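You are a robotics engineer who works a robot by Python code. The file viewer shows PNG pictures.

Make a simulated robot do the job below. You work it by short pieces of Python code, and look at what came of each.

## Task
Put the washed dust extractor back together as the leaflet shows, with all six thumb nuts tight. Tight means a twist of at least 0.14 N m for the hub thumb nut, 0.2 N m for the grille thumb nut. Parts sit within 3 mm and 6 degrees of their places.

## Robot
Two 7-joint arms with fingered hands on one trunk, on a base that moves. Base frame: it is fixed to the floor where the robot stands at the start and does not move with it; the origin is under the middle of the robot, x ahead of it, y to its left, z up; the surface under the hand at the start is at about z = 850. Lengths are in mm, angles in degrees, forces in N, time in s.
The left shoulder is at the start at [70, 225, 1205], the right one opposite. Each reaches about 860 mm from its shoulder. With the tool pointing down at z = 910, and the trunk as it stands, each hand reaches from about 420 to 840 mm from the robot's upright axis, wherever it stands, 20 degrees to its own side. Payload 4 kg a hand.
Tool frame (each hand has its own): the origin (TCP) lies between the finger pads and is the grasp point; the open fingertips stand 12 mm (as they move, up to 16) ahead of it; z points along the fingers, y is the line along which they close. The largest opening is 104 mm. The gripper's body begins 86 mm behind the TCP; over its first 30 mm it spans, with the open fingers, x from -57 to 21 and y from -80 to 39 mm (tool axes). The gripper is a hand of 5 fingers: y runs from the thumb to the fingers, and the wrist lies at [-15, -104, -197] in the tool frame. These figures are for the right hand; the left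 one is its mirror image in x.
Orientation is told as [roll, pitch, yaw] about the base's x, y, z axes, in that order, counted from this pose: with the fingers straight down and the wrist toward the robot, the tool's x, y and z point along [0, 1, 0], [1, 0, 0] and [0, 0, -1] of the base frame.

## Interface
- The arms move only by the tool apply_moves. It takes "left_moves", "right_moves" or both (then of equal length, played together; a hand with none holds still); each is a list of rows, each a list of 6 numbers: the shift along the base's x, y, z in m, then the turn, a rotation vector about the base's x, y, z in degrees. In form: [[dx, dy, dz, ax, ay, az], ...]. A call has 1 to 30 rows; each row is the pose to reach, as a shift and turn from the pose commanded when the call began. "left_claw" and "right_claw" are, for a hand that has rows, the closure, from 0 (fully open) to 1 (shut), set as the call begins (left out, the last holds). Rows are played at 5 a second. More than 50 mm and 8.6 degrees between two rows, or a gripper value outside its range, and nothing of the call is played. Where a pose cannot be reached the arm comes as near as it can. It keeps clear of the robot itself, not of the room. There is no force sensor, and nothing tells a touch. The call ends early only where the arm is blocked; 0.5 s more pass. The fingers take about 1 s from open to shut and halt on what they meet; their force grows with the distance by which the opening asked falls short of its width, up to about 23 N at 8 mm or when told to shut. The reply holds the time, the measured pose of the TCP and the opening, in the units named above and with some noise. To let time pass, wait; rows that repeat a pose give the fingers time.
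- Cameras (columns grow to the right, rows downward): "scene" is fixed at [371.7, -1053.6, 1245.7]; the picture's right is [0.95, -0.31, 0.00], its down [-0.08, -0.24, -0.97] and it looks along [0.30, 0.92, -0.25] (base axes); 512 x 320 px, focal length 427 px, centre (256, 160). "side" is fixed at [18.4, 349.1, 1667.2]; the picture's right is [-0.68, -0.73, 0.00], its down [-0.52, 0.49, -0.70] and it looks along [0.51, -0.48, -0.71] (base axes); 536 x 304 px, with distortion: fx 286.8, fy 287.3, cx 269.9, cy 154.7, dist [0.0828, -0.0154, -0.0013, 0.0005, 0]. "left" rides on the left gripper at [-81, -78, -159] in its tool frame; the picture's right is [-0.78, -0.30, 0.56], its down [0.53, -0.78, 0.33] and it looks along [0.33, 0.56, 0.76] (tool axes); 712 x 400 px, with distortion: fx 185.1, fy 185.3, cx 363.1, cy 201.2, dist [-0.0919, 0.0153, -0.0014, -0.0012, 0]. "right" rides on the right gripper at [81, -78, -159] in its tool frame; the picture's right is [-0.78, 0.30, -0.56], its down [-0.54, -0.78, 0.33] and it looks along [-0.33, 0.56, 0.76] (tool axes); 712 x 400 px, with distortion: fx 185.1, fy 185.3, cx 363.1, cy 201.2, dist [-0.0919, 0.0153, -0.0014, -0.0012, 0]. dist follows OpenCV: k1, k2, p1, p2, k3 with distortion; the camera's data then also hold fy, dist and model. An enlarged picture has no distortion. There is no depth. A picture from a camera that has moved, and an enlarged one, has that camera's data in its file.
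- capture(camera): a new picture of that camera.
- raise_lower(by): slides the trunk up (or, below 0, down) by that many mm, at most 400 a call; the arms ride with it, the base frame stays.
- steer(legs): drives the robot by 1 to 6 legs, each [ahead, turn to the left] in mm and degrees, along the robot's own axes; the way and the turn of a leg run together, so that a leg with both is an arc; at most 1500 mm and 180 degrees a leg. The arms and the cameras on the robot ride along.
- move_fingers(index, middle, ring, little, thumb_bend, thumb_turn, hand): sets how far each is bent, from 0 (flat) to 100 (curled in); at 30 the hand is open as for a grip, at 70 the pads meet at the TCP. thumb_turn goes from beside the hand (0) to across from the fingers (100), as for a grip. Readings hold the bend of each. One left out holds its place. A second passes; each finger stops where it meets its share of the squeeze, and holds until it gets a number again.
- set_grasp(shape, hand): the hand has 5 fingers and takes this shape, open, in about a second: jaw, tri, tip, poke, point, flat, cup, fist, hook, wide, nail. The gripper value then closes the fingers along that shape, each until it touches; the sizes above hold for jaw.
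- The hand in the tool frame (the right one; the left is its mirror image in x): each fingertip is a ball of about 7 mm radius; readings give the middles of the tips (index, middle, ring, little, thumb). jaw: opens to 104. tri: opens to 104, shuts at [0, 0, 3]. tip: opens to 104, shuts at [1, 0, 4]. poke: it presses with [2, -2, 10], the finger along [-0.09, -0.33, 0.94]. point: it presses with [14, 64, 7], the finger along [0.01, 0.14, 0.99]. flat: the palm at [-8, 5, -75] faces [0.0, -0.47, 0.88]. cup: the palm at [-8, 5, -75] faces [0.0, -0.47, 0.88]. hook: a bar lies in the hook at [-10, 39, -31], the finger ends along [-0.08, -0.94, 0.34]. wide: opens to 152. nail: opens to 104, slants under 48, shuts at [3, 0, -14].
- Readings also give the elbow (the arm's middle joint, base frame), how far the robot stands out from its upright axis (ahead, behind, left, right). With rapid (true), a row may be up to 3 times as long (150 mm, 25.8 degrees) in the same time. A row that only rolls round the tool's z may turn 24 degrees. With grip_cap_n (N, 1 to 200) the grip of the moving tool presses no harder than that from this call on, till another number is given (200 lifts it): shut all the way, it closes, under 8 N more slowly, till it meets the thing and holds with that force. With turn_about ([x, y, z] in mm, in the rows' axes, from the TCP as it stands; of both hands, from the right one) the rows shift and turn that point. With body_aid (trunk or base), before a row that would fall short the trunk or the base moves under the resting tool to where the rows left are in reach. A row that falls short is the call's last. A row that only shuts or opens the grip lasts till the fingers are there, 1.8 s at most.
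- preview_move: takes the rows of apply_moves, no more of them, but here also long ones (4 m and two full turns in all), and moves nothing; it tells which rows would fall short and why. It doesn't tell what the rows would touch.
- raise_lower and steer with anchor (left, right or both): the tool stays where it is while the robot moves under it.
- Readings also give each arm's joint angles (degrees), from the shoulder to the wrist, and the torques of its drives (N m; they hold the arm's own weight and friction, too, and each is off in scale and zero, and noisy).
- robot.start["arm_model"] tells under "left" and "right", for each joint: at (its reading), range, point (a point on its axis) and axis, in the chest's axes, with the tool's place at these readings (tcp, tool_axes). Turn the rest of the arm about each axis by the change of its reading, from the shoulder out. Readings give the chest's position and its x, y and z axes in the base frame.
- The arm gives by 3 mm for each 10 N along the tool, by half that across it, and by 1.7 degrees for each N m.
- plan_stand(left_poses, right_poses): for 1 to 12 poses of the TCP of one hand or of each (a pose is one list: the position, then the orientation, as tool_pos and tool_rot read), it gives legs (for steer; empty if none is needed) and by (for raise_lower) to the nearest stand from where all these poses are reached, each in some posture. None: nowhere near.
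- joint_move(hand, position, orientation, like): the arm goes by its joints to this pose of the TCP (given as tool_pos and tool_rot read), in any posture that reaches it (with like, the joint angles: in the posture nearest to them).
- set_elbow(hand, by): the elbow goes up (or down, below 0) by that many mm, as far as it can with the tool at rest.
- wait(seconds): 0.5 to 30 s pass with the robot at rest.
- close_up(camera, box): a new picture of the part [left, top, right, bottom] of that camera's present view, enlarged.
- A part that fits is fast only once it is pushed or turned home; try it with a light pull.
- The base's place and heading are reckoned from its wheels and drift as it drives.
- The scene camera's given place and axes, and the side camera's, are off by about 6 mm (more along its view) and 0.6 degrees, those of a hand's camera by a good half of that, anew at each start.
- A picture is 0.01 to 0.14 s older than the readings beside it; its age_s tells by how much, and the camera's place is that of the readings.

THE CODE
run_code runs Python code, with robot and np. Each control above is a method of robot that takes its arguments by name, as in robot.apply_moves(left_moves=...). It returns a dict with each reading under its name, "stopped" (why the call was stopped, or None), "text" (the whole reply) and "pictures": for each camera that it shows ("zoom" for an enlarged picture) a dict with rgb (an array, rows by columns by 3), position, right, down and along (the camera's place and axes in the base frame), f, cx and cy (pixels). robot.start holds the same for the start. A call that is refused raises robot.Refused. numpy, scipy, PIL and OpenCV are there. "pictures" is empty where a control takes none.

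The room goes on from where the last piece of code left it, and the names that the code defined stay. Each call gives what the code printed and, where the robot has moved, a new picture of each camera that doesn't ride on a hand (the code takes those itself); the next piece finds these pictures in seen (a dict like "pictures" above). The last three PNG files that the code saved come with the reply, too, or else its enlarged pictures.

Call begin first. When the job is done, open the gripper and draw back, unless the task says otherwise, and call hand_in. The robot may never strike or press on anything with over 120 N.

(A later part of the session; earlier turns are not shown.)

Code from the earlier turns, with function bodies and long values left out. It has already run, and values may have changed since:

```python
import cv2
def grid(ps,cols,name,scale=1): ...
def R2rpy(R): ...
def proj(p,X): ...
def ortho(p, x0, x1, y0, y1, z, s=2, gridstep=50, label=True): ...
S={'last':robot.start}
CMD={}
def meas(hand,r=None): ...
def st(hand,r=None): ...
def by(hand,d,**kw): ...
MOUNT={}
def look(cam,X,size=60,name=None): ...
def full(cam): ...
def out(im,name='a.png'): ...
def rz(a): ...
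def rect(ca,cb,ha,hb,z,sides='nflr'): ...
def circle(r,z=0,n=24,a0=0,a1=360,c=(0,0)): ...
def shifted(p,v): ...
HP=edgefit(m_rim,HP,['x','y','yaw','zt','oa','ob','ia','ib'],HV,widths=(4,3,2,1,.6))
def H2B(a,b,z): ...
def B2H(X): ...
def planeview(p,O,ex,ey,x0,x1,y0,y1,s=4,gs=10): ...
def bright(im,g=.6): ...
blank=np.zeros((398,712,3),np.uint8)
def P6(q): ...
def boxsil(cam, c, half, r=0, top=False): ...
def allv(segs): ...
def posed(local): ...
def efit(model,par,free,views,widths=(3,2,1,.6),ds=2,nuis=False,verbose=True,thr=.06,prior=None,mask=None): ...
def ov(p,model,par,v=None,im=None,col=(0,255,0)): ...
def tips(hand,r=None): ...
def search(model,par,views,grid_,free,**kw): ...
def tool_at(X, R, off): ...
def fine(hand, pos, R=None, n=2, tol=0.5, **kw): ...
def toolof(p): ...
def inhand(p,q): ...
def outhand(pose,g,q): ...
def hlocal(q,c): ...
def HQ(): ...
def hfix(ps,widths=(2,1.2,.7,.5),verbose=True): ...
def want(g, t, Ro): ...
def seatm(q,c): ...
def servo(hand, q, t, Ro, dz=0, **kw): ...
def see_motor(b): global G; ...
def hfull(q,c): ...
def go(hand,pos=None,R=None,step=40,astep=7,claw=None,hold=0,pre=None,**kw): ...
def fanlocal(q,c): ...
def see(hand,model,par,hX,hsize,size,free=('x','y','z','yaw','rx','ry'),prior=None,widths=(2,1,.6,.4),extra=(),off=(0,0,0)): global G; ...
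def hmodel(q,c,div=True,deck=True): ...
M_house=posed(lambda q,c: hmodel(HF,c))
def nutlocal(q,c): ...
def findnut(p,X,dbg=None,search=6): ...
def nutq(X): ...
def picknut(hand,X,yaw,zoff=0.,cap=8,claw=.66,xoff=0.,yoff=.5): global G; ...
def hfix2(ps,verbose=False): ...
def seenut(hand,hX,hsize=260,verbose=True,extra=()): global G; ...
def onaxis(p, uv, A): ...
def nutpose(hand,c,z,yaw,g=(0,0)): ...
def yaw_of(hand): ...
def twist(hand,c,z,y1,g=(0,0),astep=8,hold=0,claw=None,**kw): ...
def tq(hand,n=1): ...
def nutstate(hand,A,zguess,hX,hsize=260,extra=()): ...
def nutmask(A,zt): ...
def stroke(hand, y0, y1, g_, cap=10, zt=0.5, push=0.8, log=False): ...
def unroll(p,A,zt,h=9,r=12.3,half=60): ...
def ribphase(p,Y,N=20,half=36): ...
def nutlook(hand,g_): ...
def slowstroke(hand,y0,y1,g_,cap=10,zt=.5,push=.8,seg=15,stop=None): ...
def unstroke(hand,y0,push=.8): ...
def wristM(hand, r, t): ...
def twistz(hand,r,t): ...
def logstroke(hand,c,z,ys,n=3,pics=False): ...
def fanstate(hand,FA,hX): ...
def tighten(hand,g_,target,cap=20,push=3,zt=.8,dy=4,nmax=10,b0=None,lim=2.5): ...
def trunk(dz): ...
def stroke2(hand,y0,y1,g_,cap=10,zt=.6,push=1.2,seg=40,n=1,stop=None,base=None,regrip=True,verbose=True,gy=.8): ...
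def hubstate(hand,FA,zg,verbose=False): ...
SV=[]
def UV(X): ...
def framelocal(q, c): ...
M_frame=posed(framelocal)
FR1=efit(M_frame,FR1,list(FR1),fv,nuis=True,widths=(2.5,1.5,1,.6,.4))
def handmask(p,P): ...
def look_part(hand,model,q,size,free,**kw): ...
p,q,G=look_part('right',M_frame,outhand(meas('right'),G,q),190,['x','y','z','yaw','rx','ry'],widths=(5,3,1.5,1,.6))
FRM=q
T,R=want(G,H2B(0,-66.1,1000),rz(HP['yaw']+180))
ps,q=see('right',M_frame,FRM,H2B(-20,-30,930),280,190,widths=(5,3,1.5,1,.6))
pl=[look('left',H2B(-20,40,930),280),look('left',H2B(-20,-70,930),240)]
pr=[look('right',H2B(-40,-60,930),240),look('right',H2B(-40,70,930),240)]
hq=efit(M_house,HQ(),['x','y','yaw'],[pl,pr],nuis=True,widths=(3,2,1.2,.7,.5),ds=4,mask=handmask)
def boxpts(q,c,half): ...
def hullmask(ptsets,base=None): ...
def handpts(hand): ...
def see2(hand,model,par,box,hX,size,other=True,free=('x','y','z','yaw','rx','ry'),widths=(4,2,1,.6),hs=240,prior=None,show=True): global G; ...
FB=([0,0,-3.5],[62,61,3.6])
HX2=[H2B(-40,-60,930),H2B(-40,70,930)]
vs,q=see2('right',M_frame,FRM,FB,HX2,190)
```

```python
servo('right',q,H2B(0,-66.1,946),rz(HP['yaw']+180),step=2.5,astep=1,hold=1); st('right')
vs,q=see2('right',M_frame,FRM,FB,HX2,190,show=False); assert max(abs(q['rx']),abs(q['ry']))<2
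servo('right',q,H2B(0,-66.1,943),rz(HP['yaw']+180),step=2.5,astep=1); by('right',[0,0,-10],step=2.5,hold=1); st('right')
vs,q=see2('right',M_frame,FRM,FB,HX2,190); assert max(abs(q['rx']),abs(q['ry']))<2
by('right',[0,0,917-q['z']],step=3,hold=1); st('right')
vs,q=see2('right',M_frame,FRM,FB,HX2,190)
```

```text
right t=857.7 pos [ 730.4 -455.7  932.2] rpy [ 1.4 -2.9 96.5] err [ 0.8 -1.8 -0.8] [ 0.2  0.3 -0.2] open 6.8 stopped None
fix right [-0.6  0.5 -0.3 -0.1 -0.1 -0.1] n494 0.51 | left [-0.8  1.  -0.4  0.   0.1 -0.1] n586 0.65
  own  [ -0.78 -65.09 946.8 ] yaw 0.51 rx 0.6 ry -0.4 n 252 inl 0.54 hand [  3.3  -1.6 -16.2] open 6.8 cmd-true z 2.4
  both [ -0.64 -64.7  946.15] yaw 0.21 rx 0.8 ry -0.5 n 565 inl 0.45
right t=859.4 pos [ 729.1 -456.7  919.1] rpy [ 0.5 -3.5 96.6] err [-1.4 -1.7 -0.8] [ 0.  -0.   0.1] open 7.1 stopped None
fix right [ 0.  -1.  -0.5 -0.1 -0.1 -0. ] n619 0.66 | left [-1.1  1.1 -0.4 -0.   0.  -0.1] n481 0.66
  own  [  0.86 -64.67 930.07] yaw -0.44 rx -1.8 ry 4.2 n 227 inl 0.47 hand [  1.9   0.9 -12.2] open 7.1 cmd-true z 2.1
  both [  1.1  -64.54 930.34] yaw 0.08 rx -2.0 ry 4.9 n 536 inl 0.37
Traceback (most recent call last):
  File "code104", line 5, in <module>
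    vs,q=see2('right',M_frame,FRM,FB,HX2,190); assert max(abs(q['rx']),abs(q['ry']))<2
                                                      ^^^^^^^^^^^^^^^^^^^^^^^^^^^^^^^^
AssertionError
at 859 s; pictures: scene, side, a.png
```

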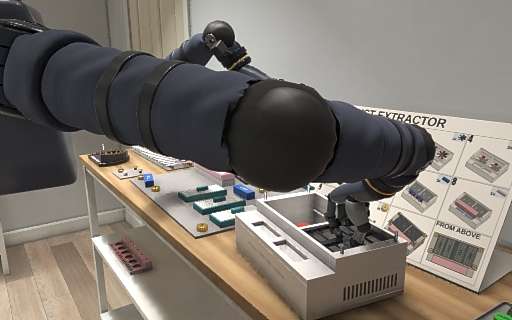

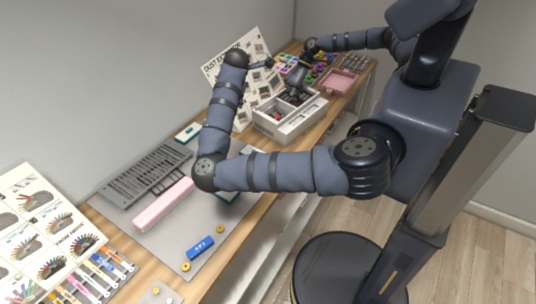

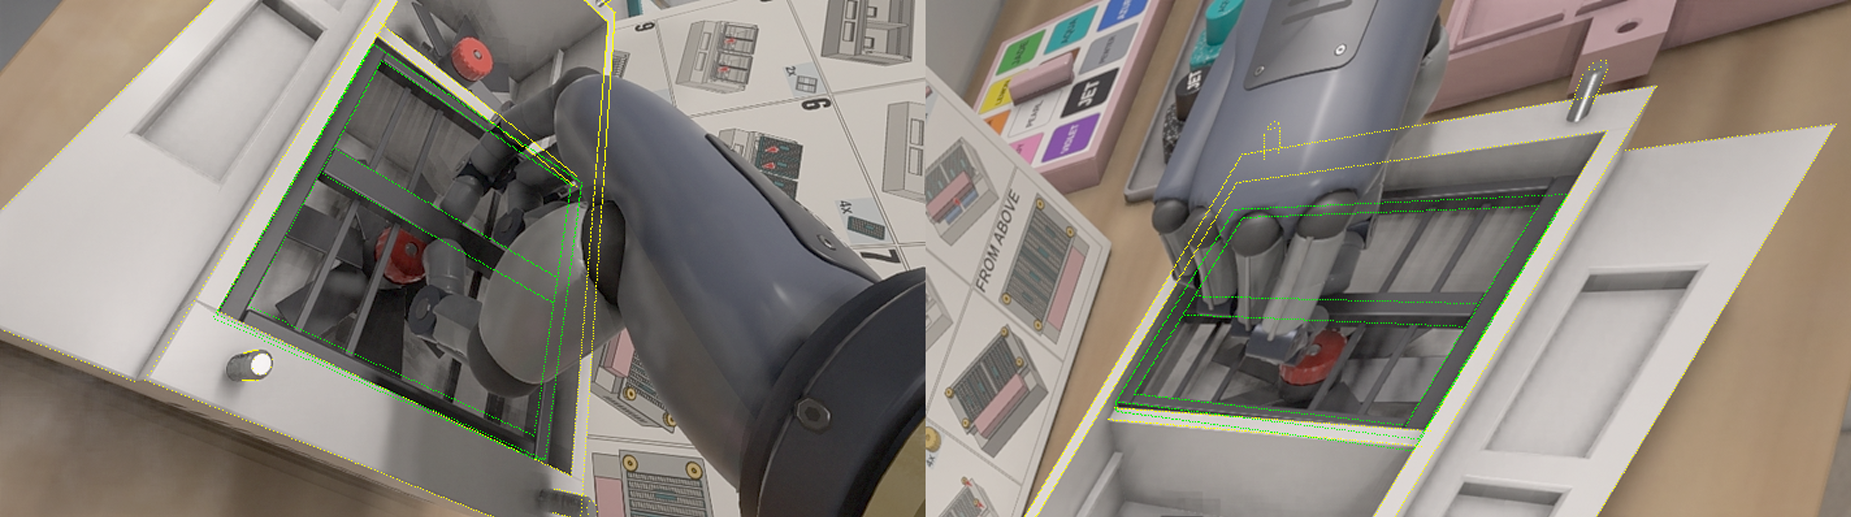

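```python
def baymask(p,P):
    ok=handmask(p,P) if p['cam'] in MOUNT else np.ones(len(P),bool)
    Ri=rz(-HP['yaw']); o=np.array([HP['x'],HP['y'],0]); Q=(P-o)@Ri.T; c=Ri@(p['position']-o)
    inside=(abs(Q[:,0])<HP['ia']+3)&(abs(Q[:,1])<HP['ib']+3)&(Q[:,2]<HP['zt'])
    t=(HP['zt']-c[2])/(Q[:,2]-c[2]); W=c+(Q-c)*t[:,None]; vis=(abs(W[:,0])<HP['ia']-.7)&(abs(W[:,1])<HP['ib']-.7)
    t=(HP['zv']-c[2])/(Q[:,2]-c[2]); W=c+(Q-c)*t[:,None]; vis&=(Q[:,2]>HP['zv'])|(W[:,1]*np.sign(Q[:,1])>HP['dw']+.7)
    return ok&(vis|~inside)
import inspect
def see2(hand,model,par,box,hX,size,other=True,free=('x','y','z','yaw','rx','ry'),widths=(3,2,1,.6),hs=240,prior=None,show=True,pm=baymask):
    global G
    q0=outhand(meas(hand),G,par); Xp=P6(q0)[0]; pts=boxpts(q0,box[0],np.array(box[1])+3); views=[]; fx=[]; oth={'left':'right','right':'left'}[hand]
    for cam in [hand]+([oth] if other else []):
        ps=[look(cam,Xp,size)]+[look(cam,X,hs) for X in hX]
        if ps[0] is None: continue
        ps=[p for p in ps if p is not None]; m=hullmask([pts]+([handpts(hand)] if cam!=hand else []))
        qh=efit(M_house,HQ(),[],[ps],nuis=True,widths=(3,2,1.2,.7,.5),ds=4,verbose=False,mask=m); ps=[shifted(p,qh['V'][0]) for p in ps]; views.append(ps); fx.append('%s %s n%d %.2f'%(cam,qh['V'][0].round(1),qh['n'],qh['inl']))
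    p=views[0][0]; S['Ttrue']=toolof(p)[0]; q=outhand(toolof(p),G,par)
    q=efit(model,q,list(free),[p],widths=widths,mask=pm,verbose=False,prior=prior); S['Gold']=G; G=inhand(p,q)
    def fmt(q): return '%s yaw %.2f rx %.1f ry %.1f n %d inl %.2f'%(B2H(P6(q)[0]).round(2),(q['yaw']-HP['yaw']+45)%90-45,q['rx'],q['ry'],q['n'],q['inl'])
    print('fix',' | '.join(fx)); print('  own ',fmt(q),'hand',G[0].round(1),'open',S['last'][hand+'_opening'],'cmd-true z %.1f'%(CMD[hand][0][2]-S['Ttrue'][2]))
    if len(views)>1:
        hm=hullmask([handpts(hand)],pm)
        q=efit(model,q,list(free),[v[0] for v in views],widths=(1.5,1,.6),mask=lambda p,P: pm(p,P) if p['cam']==hand else hm(p,P),verbose=False,prior=prior); print('  both',fmt(q))
    if show: grid([bright(ov(v[0],model,q,im=ov(v[0],M_house,HQ(),col=(255,255,0)))) for v in views],2,'a.png',1.3)
    return views,q
T,R=meas('right'); G=(np.array([3.3,-1.5,-15.8]),R.T@rz(HP['yaw']+180))
vs,q=see2('right',M_frame,FRM,FB,HX2,190)
```

```text
fix right [ 0.1 -1.  -0.5 -0.1 -0.1 -0. ] n617 0.68 | left [-1.   1.  -0.4  0.   0.1 -0.1] n480 0.66
  own  [ -0.54 -67.55 934.14] yaw 0.58 rx 0.6 ry 1.3 n 130 inl 0.75 hand [  3.4  -1.8 -16.5] open 7.1 cmd-true z 2.2
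  both [ -0.2  -67.22 933.68] yaw 0.85 rx 0.7 ry 0.9 n 242 inl 0.45
at 859 s; pictures: a.png
```

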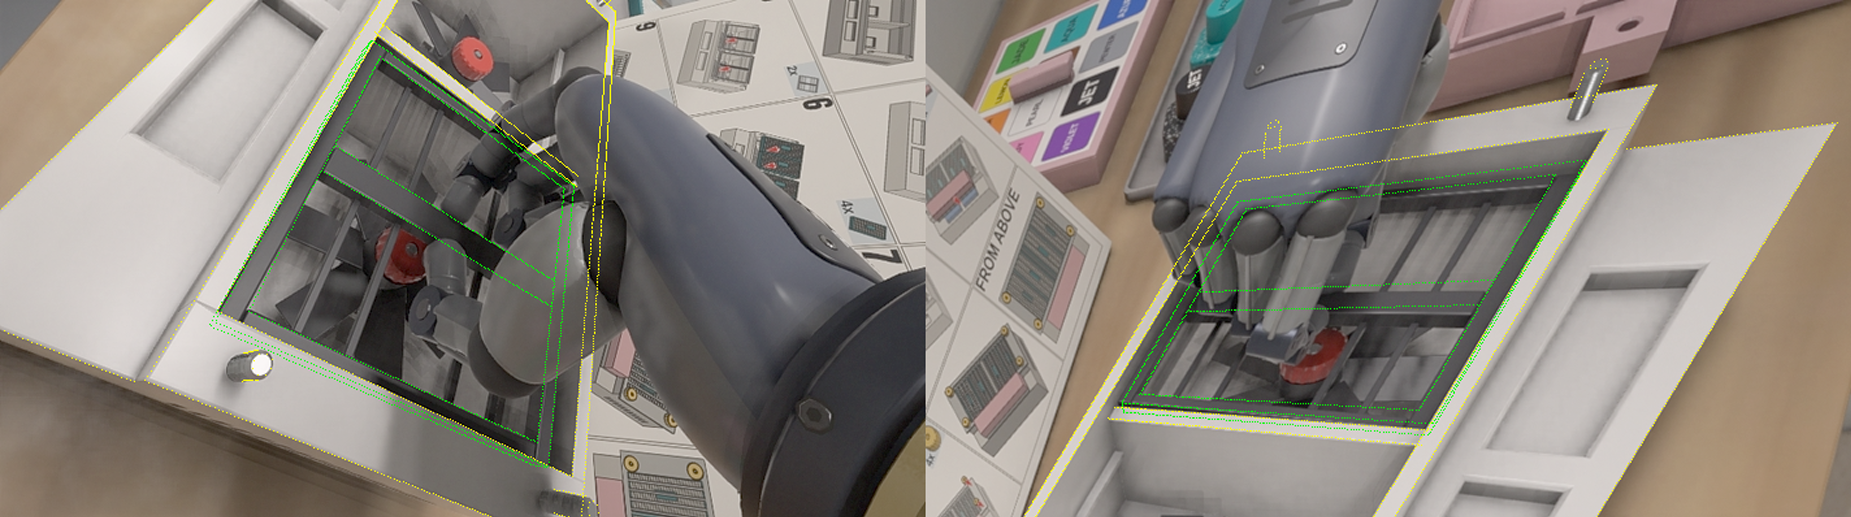

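```python
servo('right',q,H2B(0,-66.3,930),rz(HP['yaw']+180),step=2.5,astep=1); by('right',[0,0,-11],step=3,hold=1); st('right')
vs,q=see2('right',M_frame,FRM,FB,HX2,190,other=False)
for i in range(4):
    z0=q['z']; by('right',[0,0,-2],step=2,hold=1,check=False)
    vs,q=see2('right',M_frame,FRM,FB,HX2,190,other=False,widths=(1.5,1,.6))
    if z0-q['z']<1.1: break
st('right')
```

```text
right t=861.3 pos [ 730.7 -455.8  905.7] rpy [ 1.6 -4.3 95.8] err [ 0.3 -1.9  0.5] [0.1 0.2 0.2] open 7.2 stopped None
fix right [-0.5 -0.8 -1.5  0.  -0.  -0. ] n719 0.63
  own  [  0.53 -66.06 918.46] yaw -0.16 rx -1.3 ry 0.6 n 131 inl 0.68 hand [  2.5  -1.3 -15.4] open 7.2 cmd-true z 2.2
fix right [-0.1 -1.  -1.3 -0.  -0.1 -0. ] n707 0.61
  own  [  0.54 -66.07 916.66] yaw -0.12 rx -0.5 ry 0.4 n 128 inl 0.71 hand [  2.4  -1.2 -15.6] open 7.2 cmd-true z 2.1
fix right [ 0.6 -0.5 -0.9 -0.  -0.1 -0. ] n701 0.66
  own  [  0.59 -65.87 915.3 ] yaw -0.16 rx 0.2 ry 0.2 n 128 inl 0.70 hand [  2.3  -0.9 -15.7] open 7.0 cmd-true z 1.5
fix right [ 0.6 -0.6 -0.9 -0.  -0.1  0. ] n704 0.64
  own  [  0.05 -67.9  918.56] yaw -0.30 rx 1.5 ry 0.4 n 100 inl 0.70 hand [  3.   -2.7 -19.3] open 7.2 cmd-true z -0.2
right t=862.9 pos [ 729.  -456.5  901.1] rpy [ 1.6 -4.2 95.7] err [-1.4 -2.6  1.9] [-0.   0.2  0.1] open 7.2 stopped None
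at 863 s; pictures: scene, side, a.png
```

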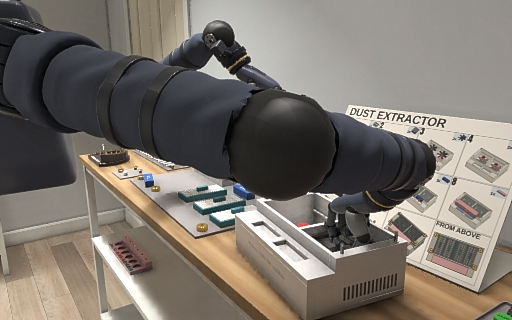

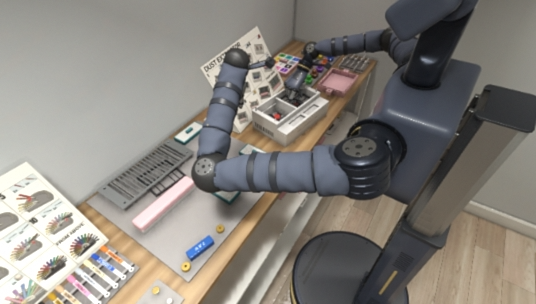

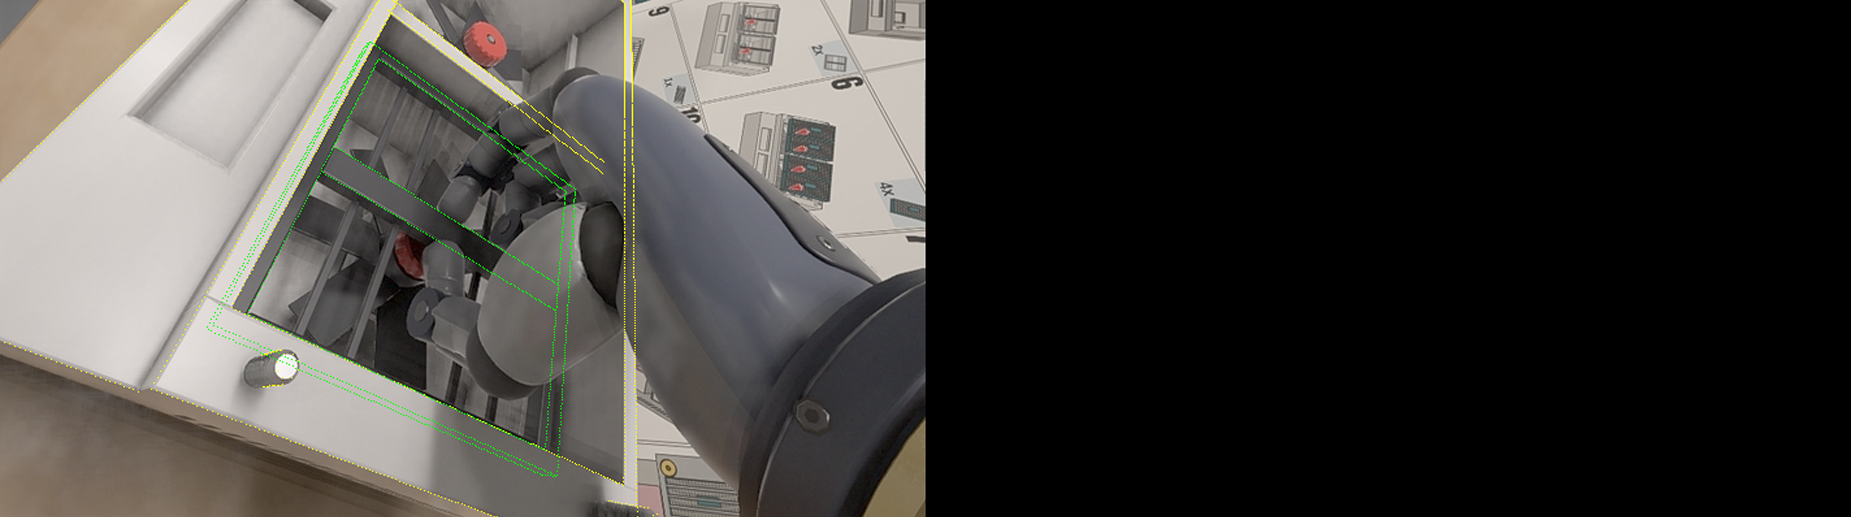

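```python
by('right',[0,0,1.8],check=False); go('right',claw=0.8,hold=4); st('right')
by('right',[0,0,16],step=6); by('right',[0,0,90],step=25); go('right',R=[0,0,95],hold=1)
def check(model,q,hX,size,cams=('right','left'),free=('x','y','z','yaw','rx','ry'),pm=baymask):
    views=[]
    for cam in cams:
        ps=[look(cam,P6(q)[0],size)]+[look(cam,X,240) for X in hX]
        if ps[0] is None: continue
        ps=[p for p in ps if p is not None]; oth={'left':'right','right':'left'}[cam]
        qh=efit(M_house,HQ(),[],[ps],nuis=True,widths=(3,2,1.2,.7,.5),ds=4,verbose=False,mask=hullmask([handpts(oth)])); views.append(shifted(ps[0],qh['V'][0]))
    q=efit(model,q,list(free),views,widths=(3,2,1,.6),mask=lambda p,P: hullmask([handpts({'left':'right','right':'left'}[p['cam']])],pm)(p,P),verbose=False)
    print('%s yaw %.2f rx %.1f ry %.1f n %d inl %.2f'%(B2H(P6(q)[0]).round(2),(q['yaw']-HP['yaw']+45)%90-45,q.get('rx',0),q.get('ry',0),q['n'],q['inl']))
    grid([bright(ov(p,model,q)) for p in views],2,'a.png',1.3); return q
def at(par,a,b,z,dyaw=0): X=H2B(a,b,z); return dict(par,x=X[0],y=X[1],z=z,yaw=HP['yaw']+dyaw,rx=0,ry=0)
q=check(M_frame,at(FRM,0,-66.1,914.5),HX2,190)
```

```text
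right t=865.2 pos [ 730.8 -455.3  900.7] rpy [ 1.7 -4.3 95.8] err [ 0.4 -1.4 -0.3] [0.1 0.3 0.2] open 21.4 stopped None
[  0.85 -65.26 915.14] yaw -0.19 rx -0.0 ry -0.9 n 429 inl 0.50
at 868 s; pictures: scene, side, a.png
```

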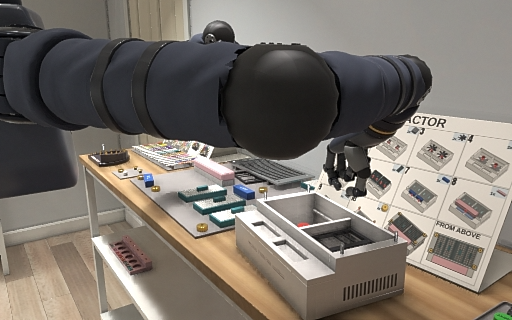

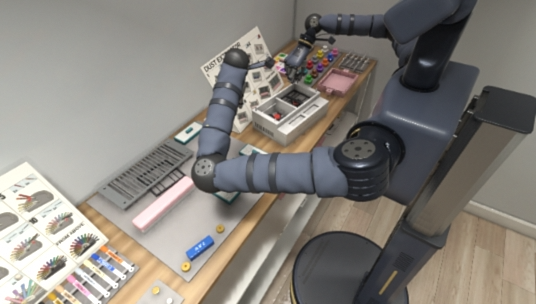

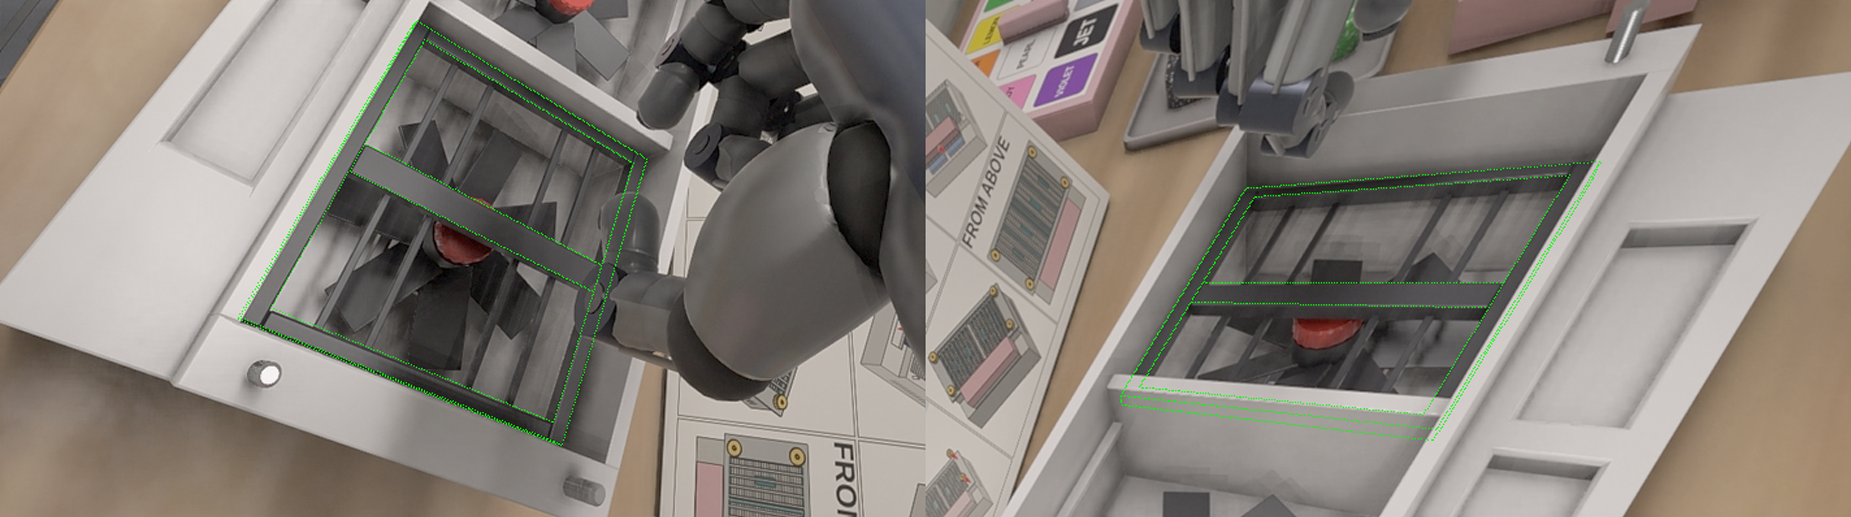

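```python
go('right',[700,-560,1080],[0,0,40])
go('left',[680,100,1060],[0,0,-10])
PV=[]
for pos,rpy in [([640,300,1000],[0,0,10]),([660,250,1000],[0,0,-40]),([760,330,1010],[0,0,-10]),([700,180,990],[0,0,45])]:
    go('left',pos,rpy,hold=2); PV.append(dict(pk=look('left',[662,235,880],270),gr=look('left',[815,195,875],350),fr=look('left',[760,190,865],190)))
pz=[look('scene',[685,125,878],80),look('scene',[795,70,870],90)]
grid([v['pk'] if v['pk'] is not None else blank for v in PV],2,'a.png'); grid([bright(p['rgb'],.8) for p in pz],2,'b.png',1.5)
out(ortho(PV[2]['pk'],600,740,90,380,893,4,gridstep=20),'c.png')
```

```text
at 880 s; pictures: scene, side, a.png, b.png, c.png
```

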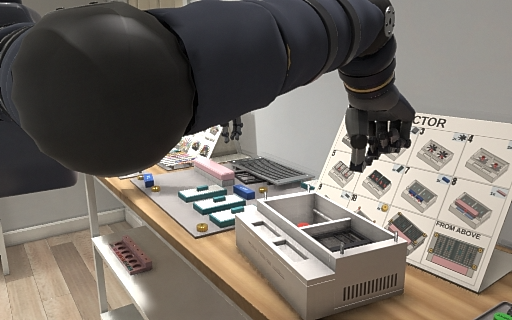

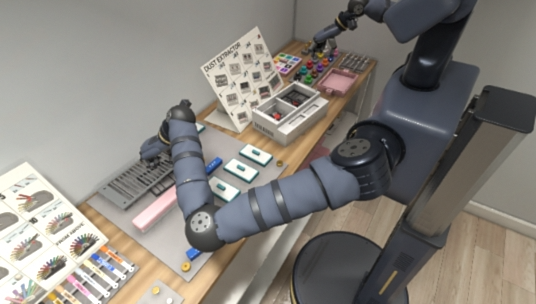

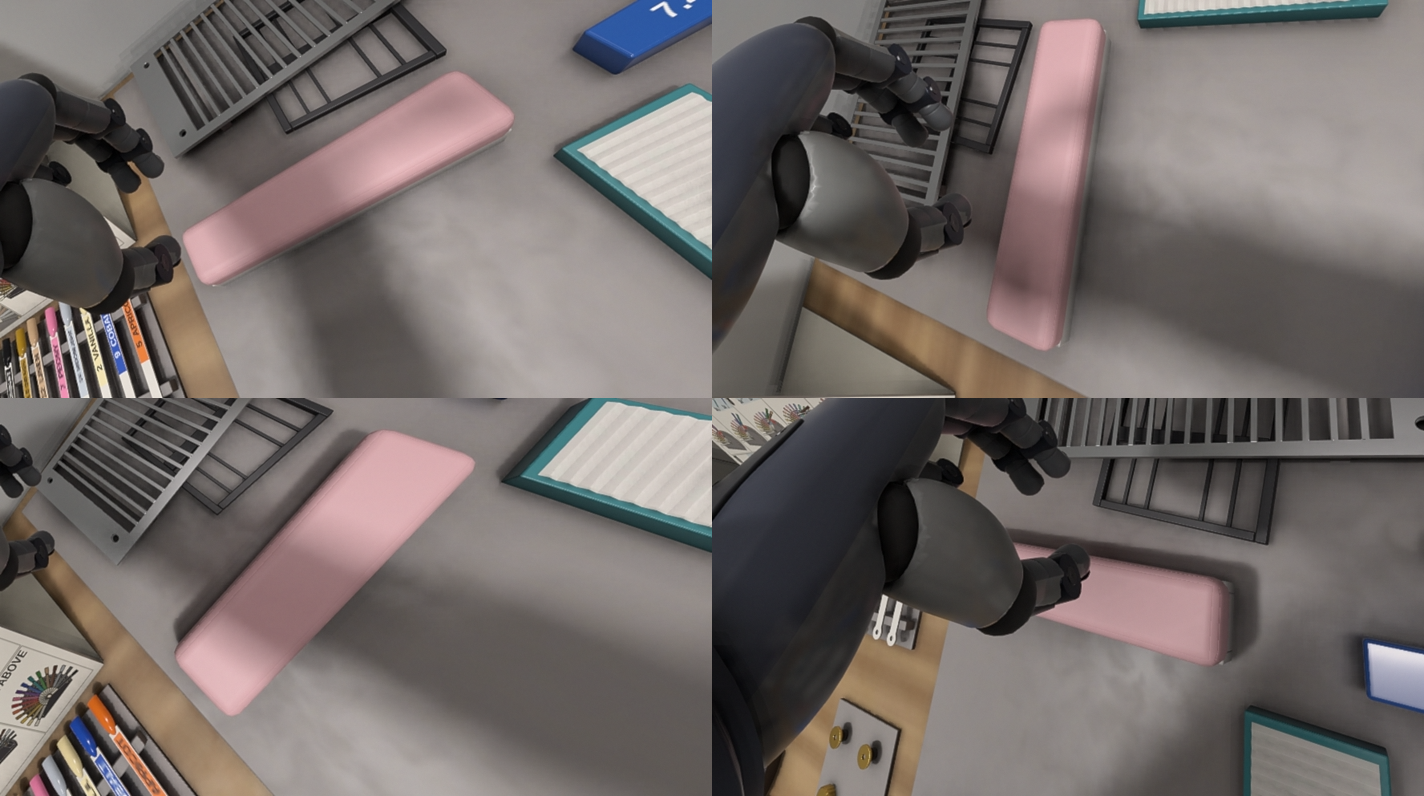

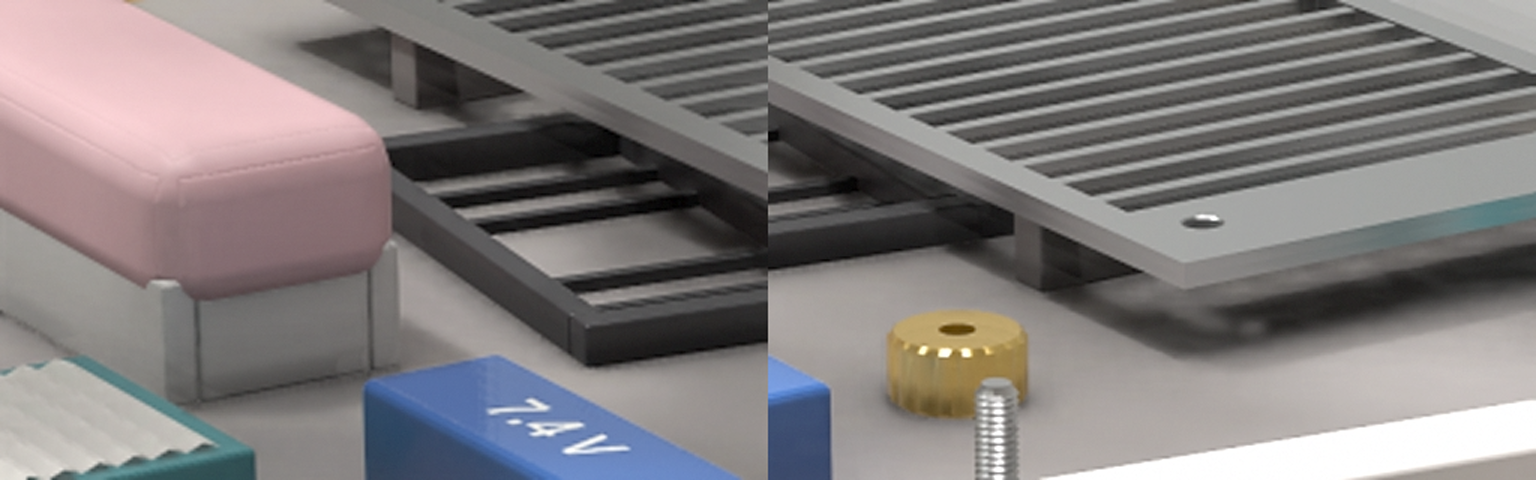

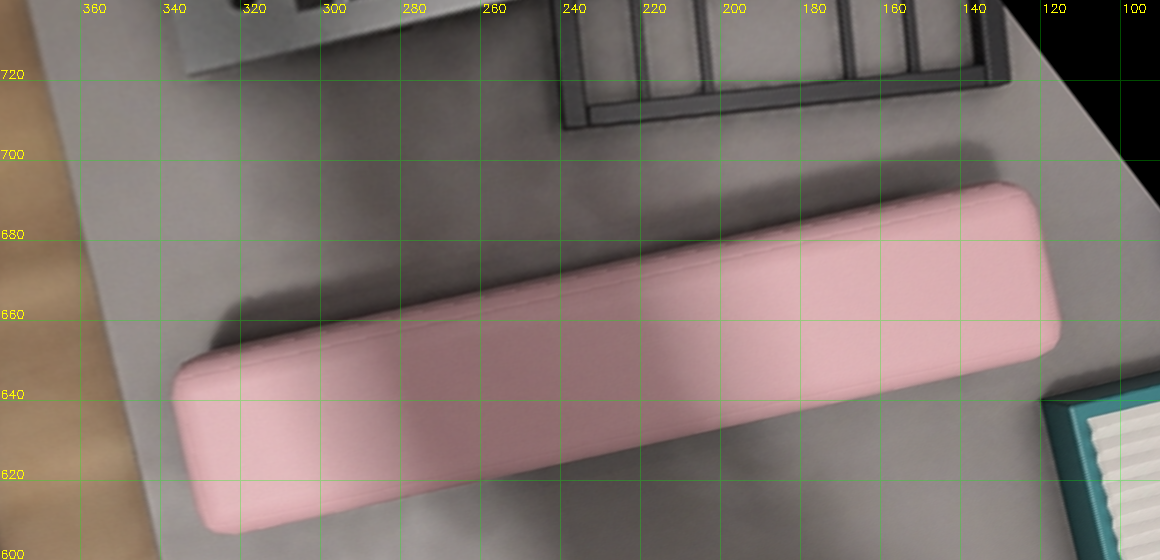

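```python
import inspect,time
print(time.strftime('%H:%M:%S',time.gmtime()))
print(st() if callable(st) else st)
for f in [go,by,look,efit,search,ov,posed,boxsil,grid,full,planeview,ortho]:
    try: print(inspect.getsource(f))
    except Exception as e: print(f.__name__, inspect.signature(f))
```

```text
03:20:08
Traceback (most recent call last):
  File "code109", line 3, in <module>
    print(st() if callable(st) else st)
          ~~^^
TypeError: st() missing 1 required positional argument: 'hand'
at 880 s; pictures: none, as the robot has not moved
```

```python
import inspect
names='meas sync st go by prev jm trunk upd rpy2R R2rpy rz tool_at want servo tips drawtips look full zoom proj onz tri T3 ortho patch planeview sideview grid out bright blank efit search ov posed boxsil rodsil circle rect allv cat P6 M_house HQ M_frame handmask baymask hullmask handpts hfix2 toolof inhand outhand look_part see2 see check at findnut picknut seenut onaxis nutpose twist stroke2 tighten twistz tq ribphase nutlook nutstate hmodel H2B B2H UV'.split()
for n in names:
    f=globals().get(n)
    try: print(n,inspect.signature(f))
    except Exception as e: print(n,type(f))
print(FR1,FRM); print(FB,HX2); print(HQ())
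```

```text
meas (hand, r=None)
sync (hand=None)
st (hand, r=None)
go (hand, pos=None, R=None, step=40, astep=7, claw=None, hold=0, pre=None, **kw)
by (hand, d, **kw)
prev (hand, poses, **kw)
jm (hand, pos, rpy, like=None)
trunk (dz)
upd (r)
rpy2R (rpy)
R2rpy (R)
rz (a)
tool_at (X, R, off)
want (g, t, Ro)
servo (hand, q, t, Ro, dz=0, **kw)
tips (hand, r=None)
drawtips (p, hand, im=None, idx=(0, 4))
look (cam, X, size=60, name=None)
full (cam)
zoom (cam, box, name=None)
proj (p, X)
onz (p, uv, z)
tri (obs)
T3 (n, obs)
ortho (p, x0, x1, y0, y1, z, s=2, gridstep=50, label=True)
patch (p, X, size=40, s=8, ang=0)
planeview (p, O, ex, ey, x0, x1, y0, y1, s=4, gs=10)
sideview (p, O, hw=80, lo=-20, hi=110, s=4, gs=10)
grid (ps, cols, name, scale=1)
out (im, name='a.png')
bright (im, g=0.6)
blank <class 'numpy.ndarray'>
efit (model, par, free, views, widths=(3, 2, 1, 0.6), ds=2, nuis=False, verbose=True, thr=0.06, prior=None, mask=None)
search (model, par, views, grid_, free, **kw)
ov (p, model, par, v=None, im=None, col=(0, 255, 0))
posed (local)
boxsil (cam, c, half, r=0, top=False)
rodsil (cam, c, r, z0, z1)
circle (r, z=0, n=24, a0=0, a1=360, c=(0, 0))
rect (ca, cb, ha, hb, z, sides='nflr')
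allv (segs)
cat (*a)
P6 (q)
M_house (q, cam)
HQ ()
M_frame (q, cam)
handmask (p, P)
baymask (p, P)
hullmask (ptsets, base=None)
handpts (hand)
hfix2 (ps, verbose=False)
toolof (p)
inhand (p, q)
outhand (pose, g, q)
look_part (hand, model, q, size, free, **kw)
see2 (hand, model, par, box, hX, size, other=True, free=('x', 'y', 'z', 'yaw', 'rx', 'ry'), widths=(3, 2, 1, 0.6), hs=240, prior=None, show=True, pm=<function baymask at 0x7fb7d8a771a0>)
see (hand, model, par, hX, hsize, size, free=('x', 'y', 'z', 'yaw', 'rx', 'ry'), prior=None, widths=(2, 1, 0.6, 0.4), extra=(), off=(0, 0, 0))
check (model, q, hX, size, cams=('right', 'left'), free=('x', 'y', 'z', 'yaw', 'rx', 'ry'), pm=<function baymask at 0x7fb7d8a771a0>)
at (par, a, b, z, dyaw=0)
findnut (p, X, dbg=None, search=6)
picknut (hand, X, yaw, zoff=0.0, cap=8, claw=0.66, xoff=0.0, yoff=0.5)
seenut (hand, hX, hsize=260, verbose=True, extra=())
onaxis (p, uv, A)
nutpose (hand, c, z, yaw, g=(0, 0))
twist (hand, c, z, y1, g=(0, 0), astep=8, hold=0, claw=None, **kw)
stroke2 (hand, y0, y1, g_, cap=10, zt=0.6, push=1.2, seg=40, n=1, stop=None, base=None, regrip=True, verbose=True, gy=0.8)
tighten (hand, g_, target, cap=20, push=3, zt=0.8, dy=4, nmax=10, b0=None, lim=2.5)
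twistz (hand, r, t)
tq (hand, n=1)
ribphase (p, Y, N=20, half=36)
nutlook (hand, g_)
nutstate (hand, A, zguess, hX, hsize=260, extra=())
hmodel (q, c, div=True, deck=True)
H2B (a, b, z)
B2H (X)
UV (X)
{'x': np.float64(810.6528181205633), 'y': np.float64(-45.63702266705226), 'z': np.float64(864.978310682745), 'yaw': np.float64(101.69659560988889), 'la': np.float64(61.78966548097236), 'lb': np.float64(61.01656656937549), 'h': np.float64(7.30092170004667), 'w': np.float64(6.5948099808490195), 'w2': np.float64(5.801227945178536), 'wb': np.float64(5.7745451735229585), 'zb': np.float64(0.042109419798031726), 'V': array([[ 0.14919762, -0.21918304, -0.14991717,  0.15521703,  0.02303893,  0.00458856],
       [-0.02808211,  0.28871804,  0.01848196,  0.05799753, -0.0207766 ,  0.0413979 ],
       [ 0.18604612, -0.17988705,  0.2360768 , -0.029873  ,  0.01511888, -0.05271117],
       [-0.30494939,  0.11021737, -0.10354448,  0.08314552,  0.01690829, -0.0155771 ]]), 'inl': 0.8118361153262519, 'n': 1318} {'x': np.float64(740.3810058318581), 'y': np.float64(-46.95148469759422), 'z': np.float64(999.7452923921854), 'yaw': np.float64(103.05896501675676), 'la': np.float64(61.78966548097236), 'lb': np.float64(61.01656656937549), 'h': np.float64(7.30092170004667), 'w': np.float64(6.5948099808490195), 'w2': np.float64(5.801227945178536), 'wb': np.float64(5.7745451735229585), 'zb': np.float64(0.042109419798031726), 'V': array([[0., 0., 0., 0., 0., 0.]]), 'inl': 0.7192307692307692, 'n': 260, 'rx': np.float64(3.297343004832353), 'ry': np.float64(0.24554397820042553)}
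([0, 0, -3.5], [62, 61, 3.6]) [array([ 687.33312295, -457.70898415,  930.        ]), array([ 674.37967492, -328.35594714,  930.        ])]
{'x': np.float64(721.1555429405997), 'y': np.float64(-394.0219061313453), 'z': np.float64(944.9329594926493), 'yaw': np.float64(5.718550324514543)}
at 880 s; pictures: none, as the robot has not moved
```

```python
print(st('left')); print(st('right'))
pl=full('left'); ps_=full('side')
from PIL import Image
Image.fromarray(pl['rgb']).resize((1424,800),Image.LANCZOS).save('a.png')
z=robot.close_up(camera='side',box=[60,20,300,156])['pictures']['zoom']; Image.fromarray(z['rgb']).save('b.png')
print([type(x) for x in PV], [list(x.keys()) for x in PV], type(SV))
```

```text
left t=879.9 pos [699.4 178.7 990.9] rpy [ 0.1 -0.5 45. ] err [-0.6 -1.3  0.9] [ 0.4 -0.3  0. ] open 32.0 stopped None
None
right t=879.9 pos [ 700.8 -561.4 1079.7] rpy [ 0.2 -0.2 40.1] err [ 0.8 -1.4 -0.3] [ 0.3 -0.   0.1] open 21.4 stopped None
None
[<class 'dict'>, <class 'dict'>, <class 'dict'>, <class 'dict'>] [['pk', 'gr', 'fr'], ['pk', 'gr', 'fr'], ['pk', 'gr', 'fr'], ['pk', 'gr', 'fr']] <class 'list'>
at 880 s; pictures: a.png, b.png
```

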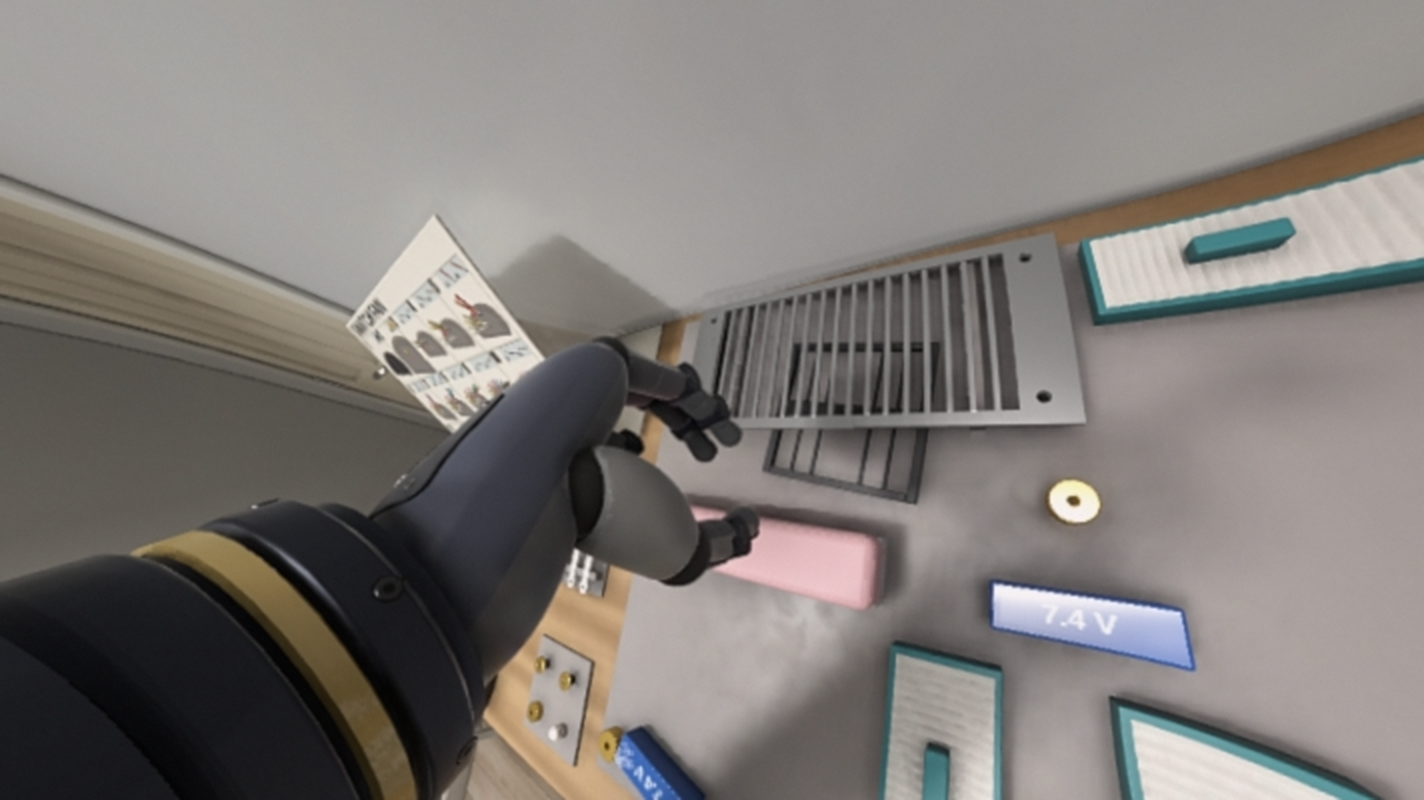

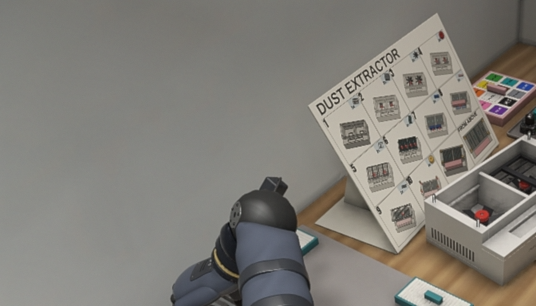

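```python
grid([v['pk'] for v in PV if v['pk'] is not None],2,'a.png',1)
grid([v['gr'] for v in PV if v['gr'] is not None],2,'b.png',1)
print(len(SV), [type(s) for s in SV])
for v in PV: print(v['pk']['position'] if v['pk'] else None)
try: grid(SV,2,'c.png',1)
except Exception as e: print(e)
```

```text
4 [<class 'dict'>, <class 'dict'>, <class 'dict'>, <class 'dict'>]
[ 582.44591212  207.22677767 1156.39319239]
[ 551.43746923  233.97074421 1155.10943713]
[ 674.26701839  262.37447053 1165.05608922]
[ 705.65336846   68.73199415 1144.99978091]
'rgb'
at 880 s; pictures: a.png, b.png
```

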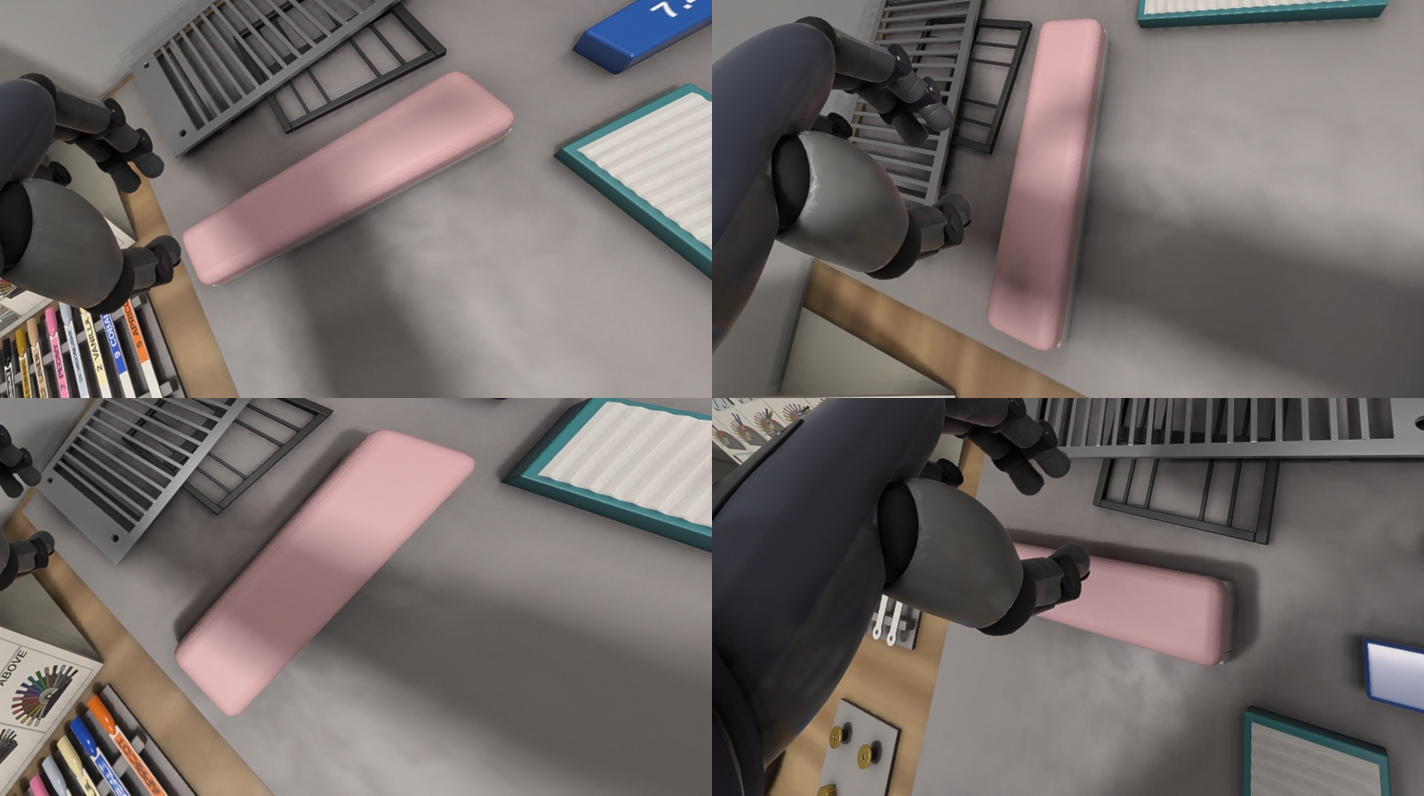

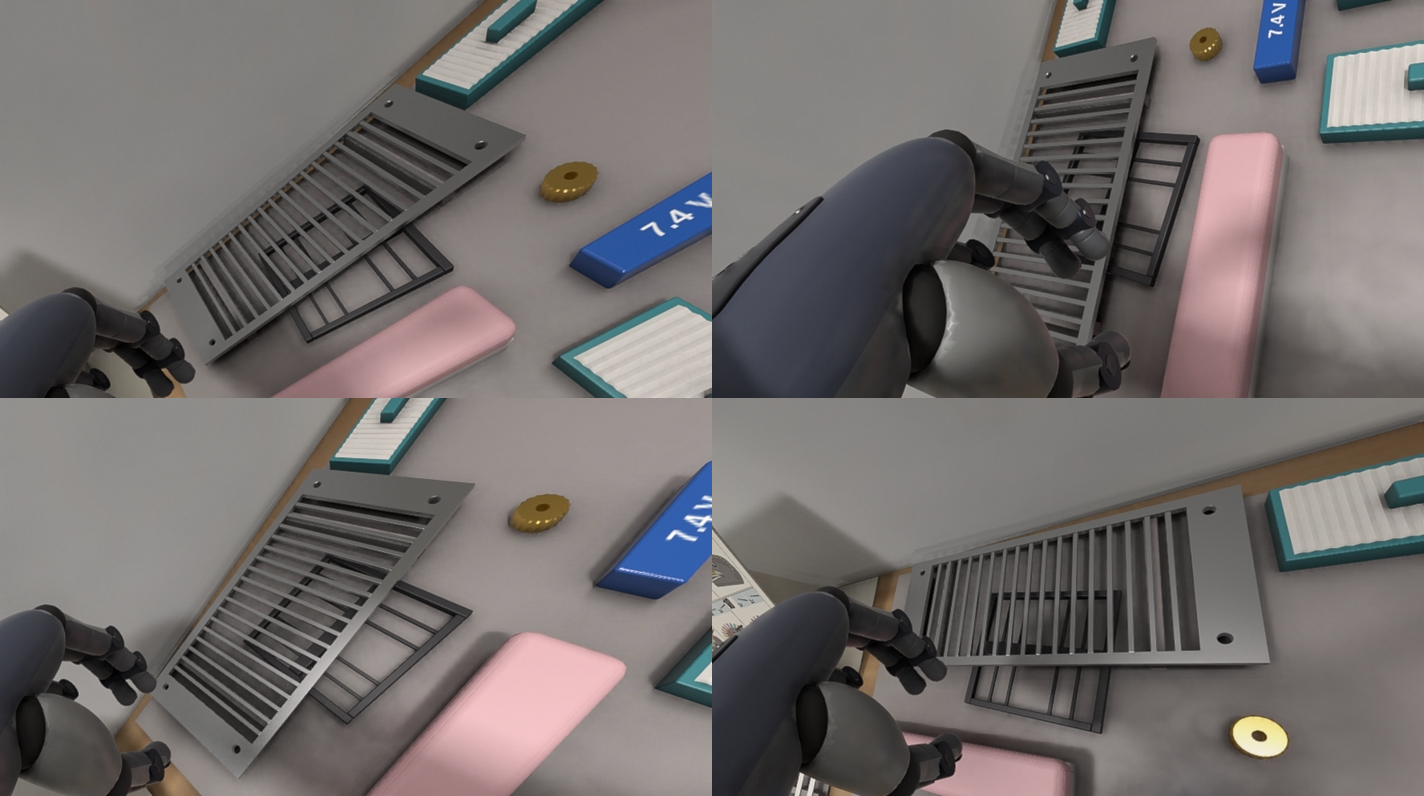

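```python
r=M_frame(FR1,np.array([600,0,1100.])); print(type(r), getattr(r,'shape',None), [getattr(x,'shape',None) for x in r] if isinstance(r,(tuple,list)) else '')
r=boxsil(np.array([100,50,300.]),[0,0,0],[50,20,10],5,True); print(type(r), getattr(r,'shape',None), [getattr(x,'shape',None) for x in r] if isinstance(r,(tuple,list)) else '')
r=circle(5); print(type(r), getattr(r,'shape',None), len(r))
r=rect(0,0,5,6,0); print(type(r), getattr(r,'shape',None), len(r), r)
print(allv(r))
import dis
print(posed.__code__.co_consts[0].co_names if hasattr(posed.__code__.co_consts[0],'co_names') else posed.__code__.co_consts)
dis.dis(M_frame.__closure__[0].cell_contents) if M_frame.__closure__ else None
```

```text
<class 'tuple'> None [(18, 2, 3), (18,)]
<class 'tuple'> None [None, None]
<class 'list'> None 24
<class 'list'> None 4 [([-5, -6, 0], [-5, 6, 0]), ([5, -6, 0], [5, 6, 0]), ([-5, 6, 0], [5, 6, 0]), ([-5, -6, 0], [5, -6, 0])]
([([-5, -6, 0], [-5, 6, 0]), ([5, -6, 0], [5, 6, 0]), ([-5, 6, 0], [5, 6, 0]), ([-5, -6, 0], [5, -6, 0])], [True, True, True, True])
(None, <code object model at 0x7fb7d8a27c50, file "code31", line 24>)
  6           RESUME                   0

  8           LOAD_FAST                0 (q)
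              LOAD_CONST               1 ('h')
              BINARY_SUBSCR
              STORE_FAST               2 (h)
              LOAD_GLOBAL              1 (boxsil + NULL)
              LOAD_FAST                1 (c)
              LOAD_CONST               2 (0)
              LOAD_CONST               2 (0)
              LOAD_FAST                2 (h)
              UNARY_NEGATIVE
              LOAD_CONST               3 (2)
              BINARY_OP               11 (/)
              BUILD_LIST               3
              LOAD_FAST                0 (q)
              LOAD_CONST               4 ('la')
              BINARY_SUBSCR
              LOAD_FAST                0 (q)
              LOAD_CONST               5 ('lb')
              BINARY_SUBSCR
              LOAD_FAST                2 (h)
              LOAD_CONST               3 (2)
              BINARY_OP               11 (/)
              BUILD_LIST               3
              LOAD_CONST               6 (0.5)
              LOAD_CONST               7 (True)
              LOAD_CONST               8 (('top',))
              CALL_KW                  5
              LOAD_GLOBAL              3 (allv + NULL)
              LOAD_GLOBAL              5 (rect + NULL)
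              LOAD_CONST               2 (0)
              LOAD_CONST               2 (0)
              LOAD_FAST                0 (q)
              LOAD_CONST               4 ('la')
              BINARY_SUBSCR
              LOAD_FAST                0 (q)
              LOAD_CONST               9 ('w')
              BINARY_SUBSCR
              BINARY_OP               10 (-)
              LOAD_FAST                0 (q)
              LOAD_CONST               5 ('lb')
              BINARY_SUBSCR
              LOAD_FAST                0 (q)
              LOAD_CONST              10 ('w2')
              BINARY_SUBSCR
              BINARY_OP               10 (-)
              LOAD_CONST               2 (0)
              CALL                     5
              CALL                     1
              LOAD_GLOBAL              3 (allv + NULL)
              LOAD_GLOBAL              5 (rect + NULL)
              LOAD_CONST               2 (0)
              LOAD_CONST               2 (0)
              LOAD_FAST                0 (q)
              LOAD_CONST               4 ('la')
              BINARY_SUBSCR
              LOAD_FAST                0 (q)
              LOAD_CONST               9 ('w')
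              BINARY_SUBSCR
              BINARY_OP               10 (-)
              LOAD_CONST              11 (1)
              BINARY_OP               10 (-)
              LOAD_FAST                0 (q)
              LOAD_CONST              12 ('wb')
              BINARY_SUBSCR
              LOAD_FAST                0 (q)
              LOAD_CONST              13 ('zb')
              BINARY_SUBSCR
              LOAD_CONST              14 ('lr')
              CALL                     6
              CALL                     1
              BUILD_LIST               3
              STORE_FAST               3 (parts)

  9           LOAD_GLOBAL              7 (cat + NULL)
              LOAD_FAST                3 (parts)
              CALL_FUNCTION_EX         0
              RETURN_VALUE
at 880 s; pictures: none, as the robot has not moved
```

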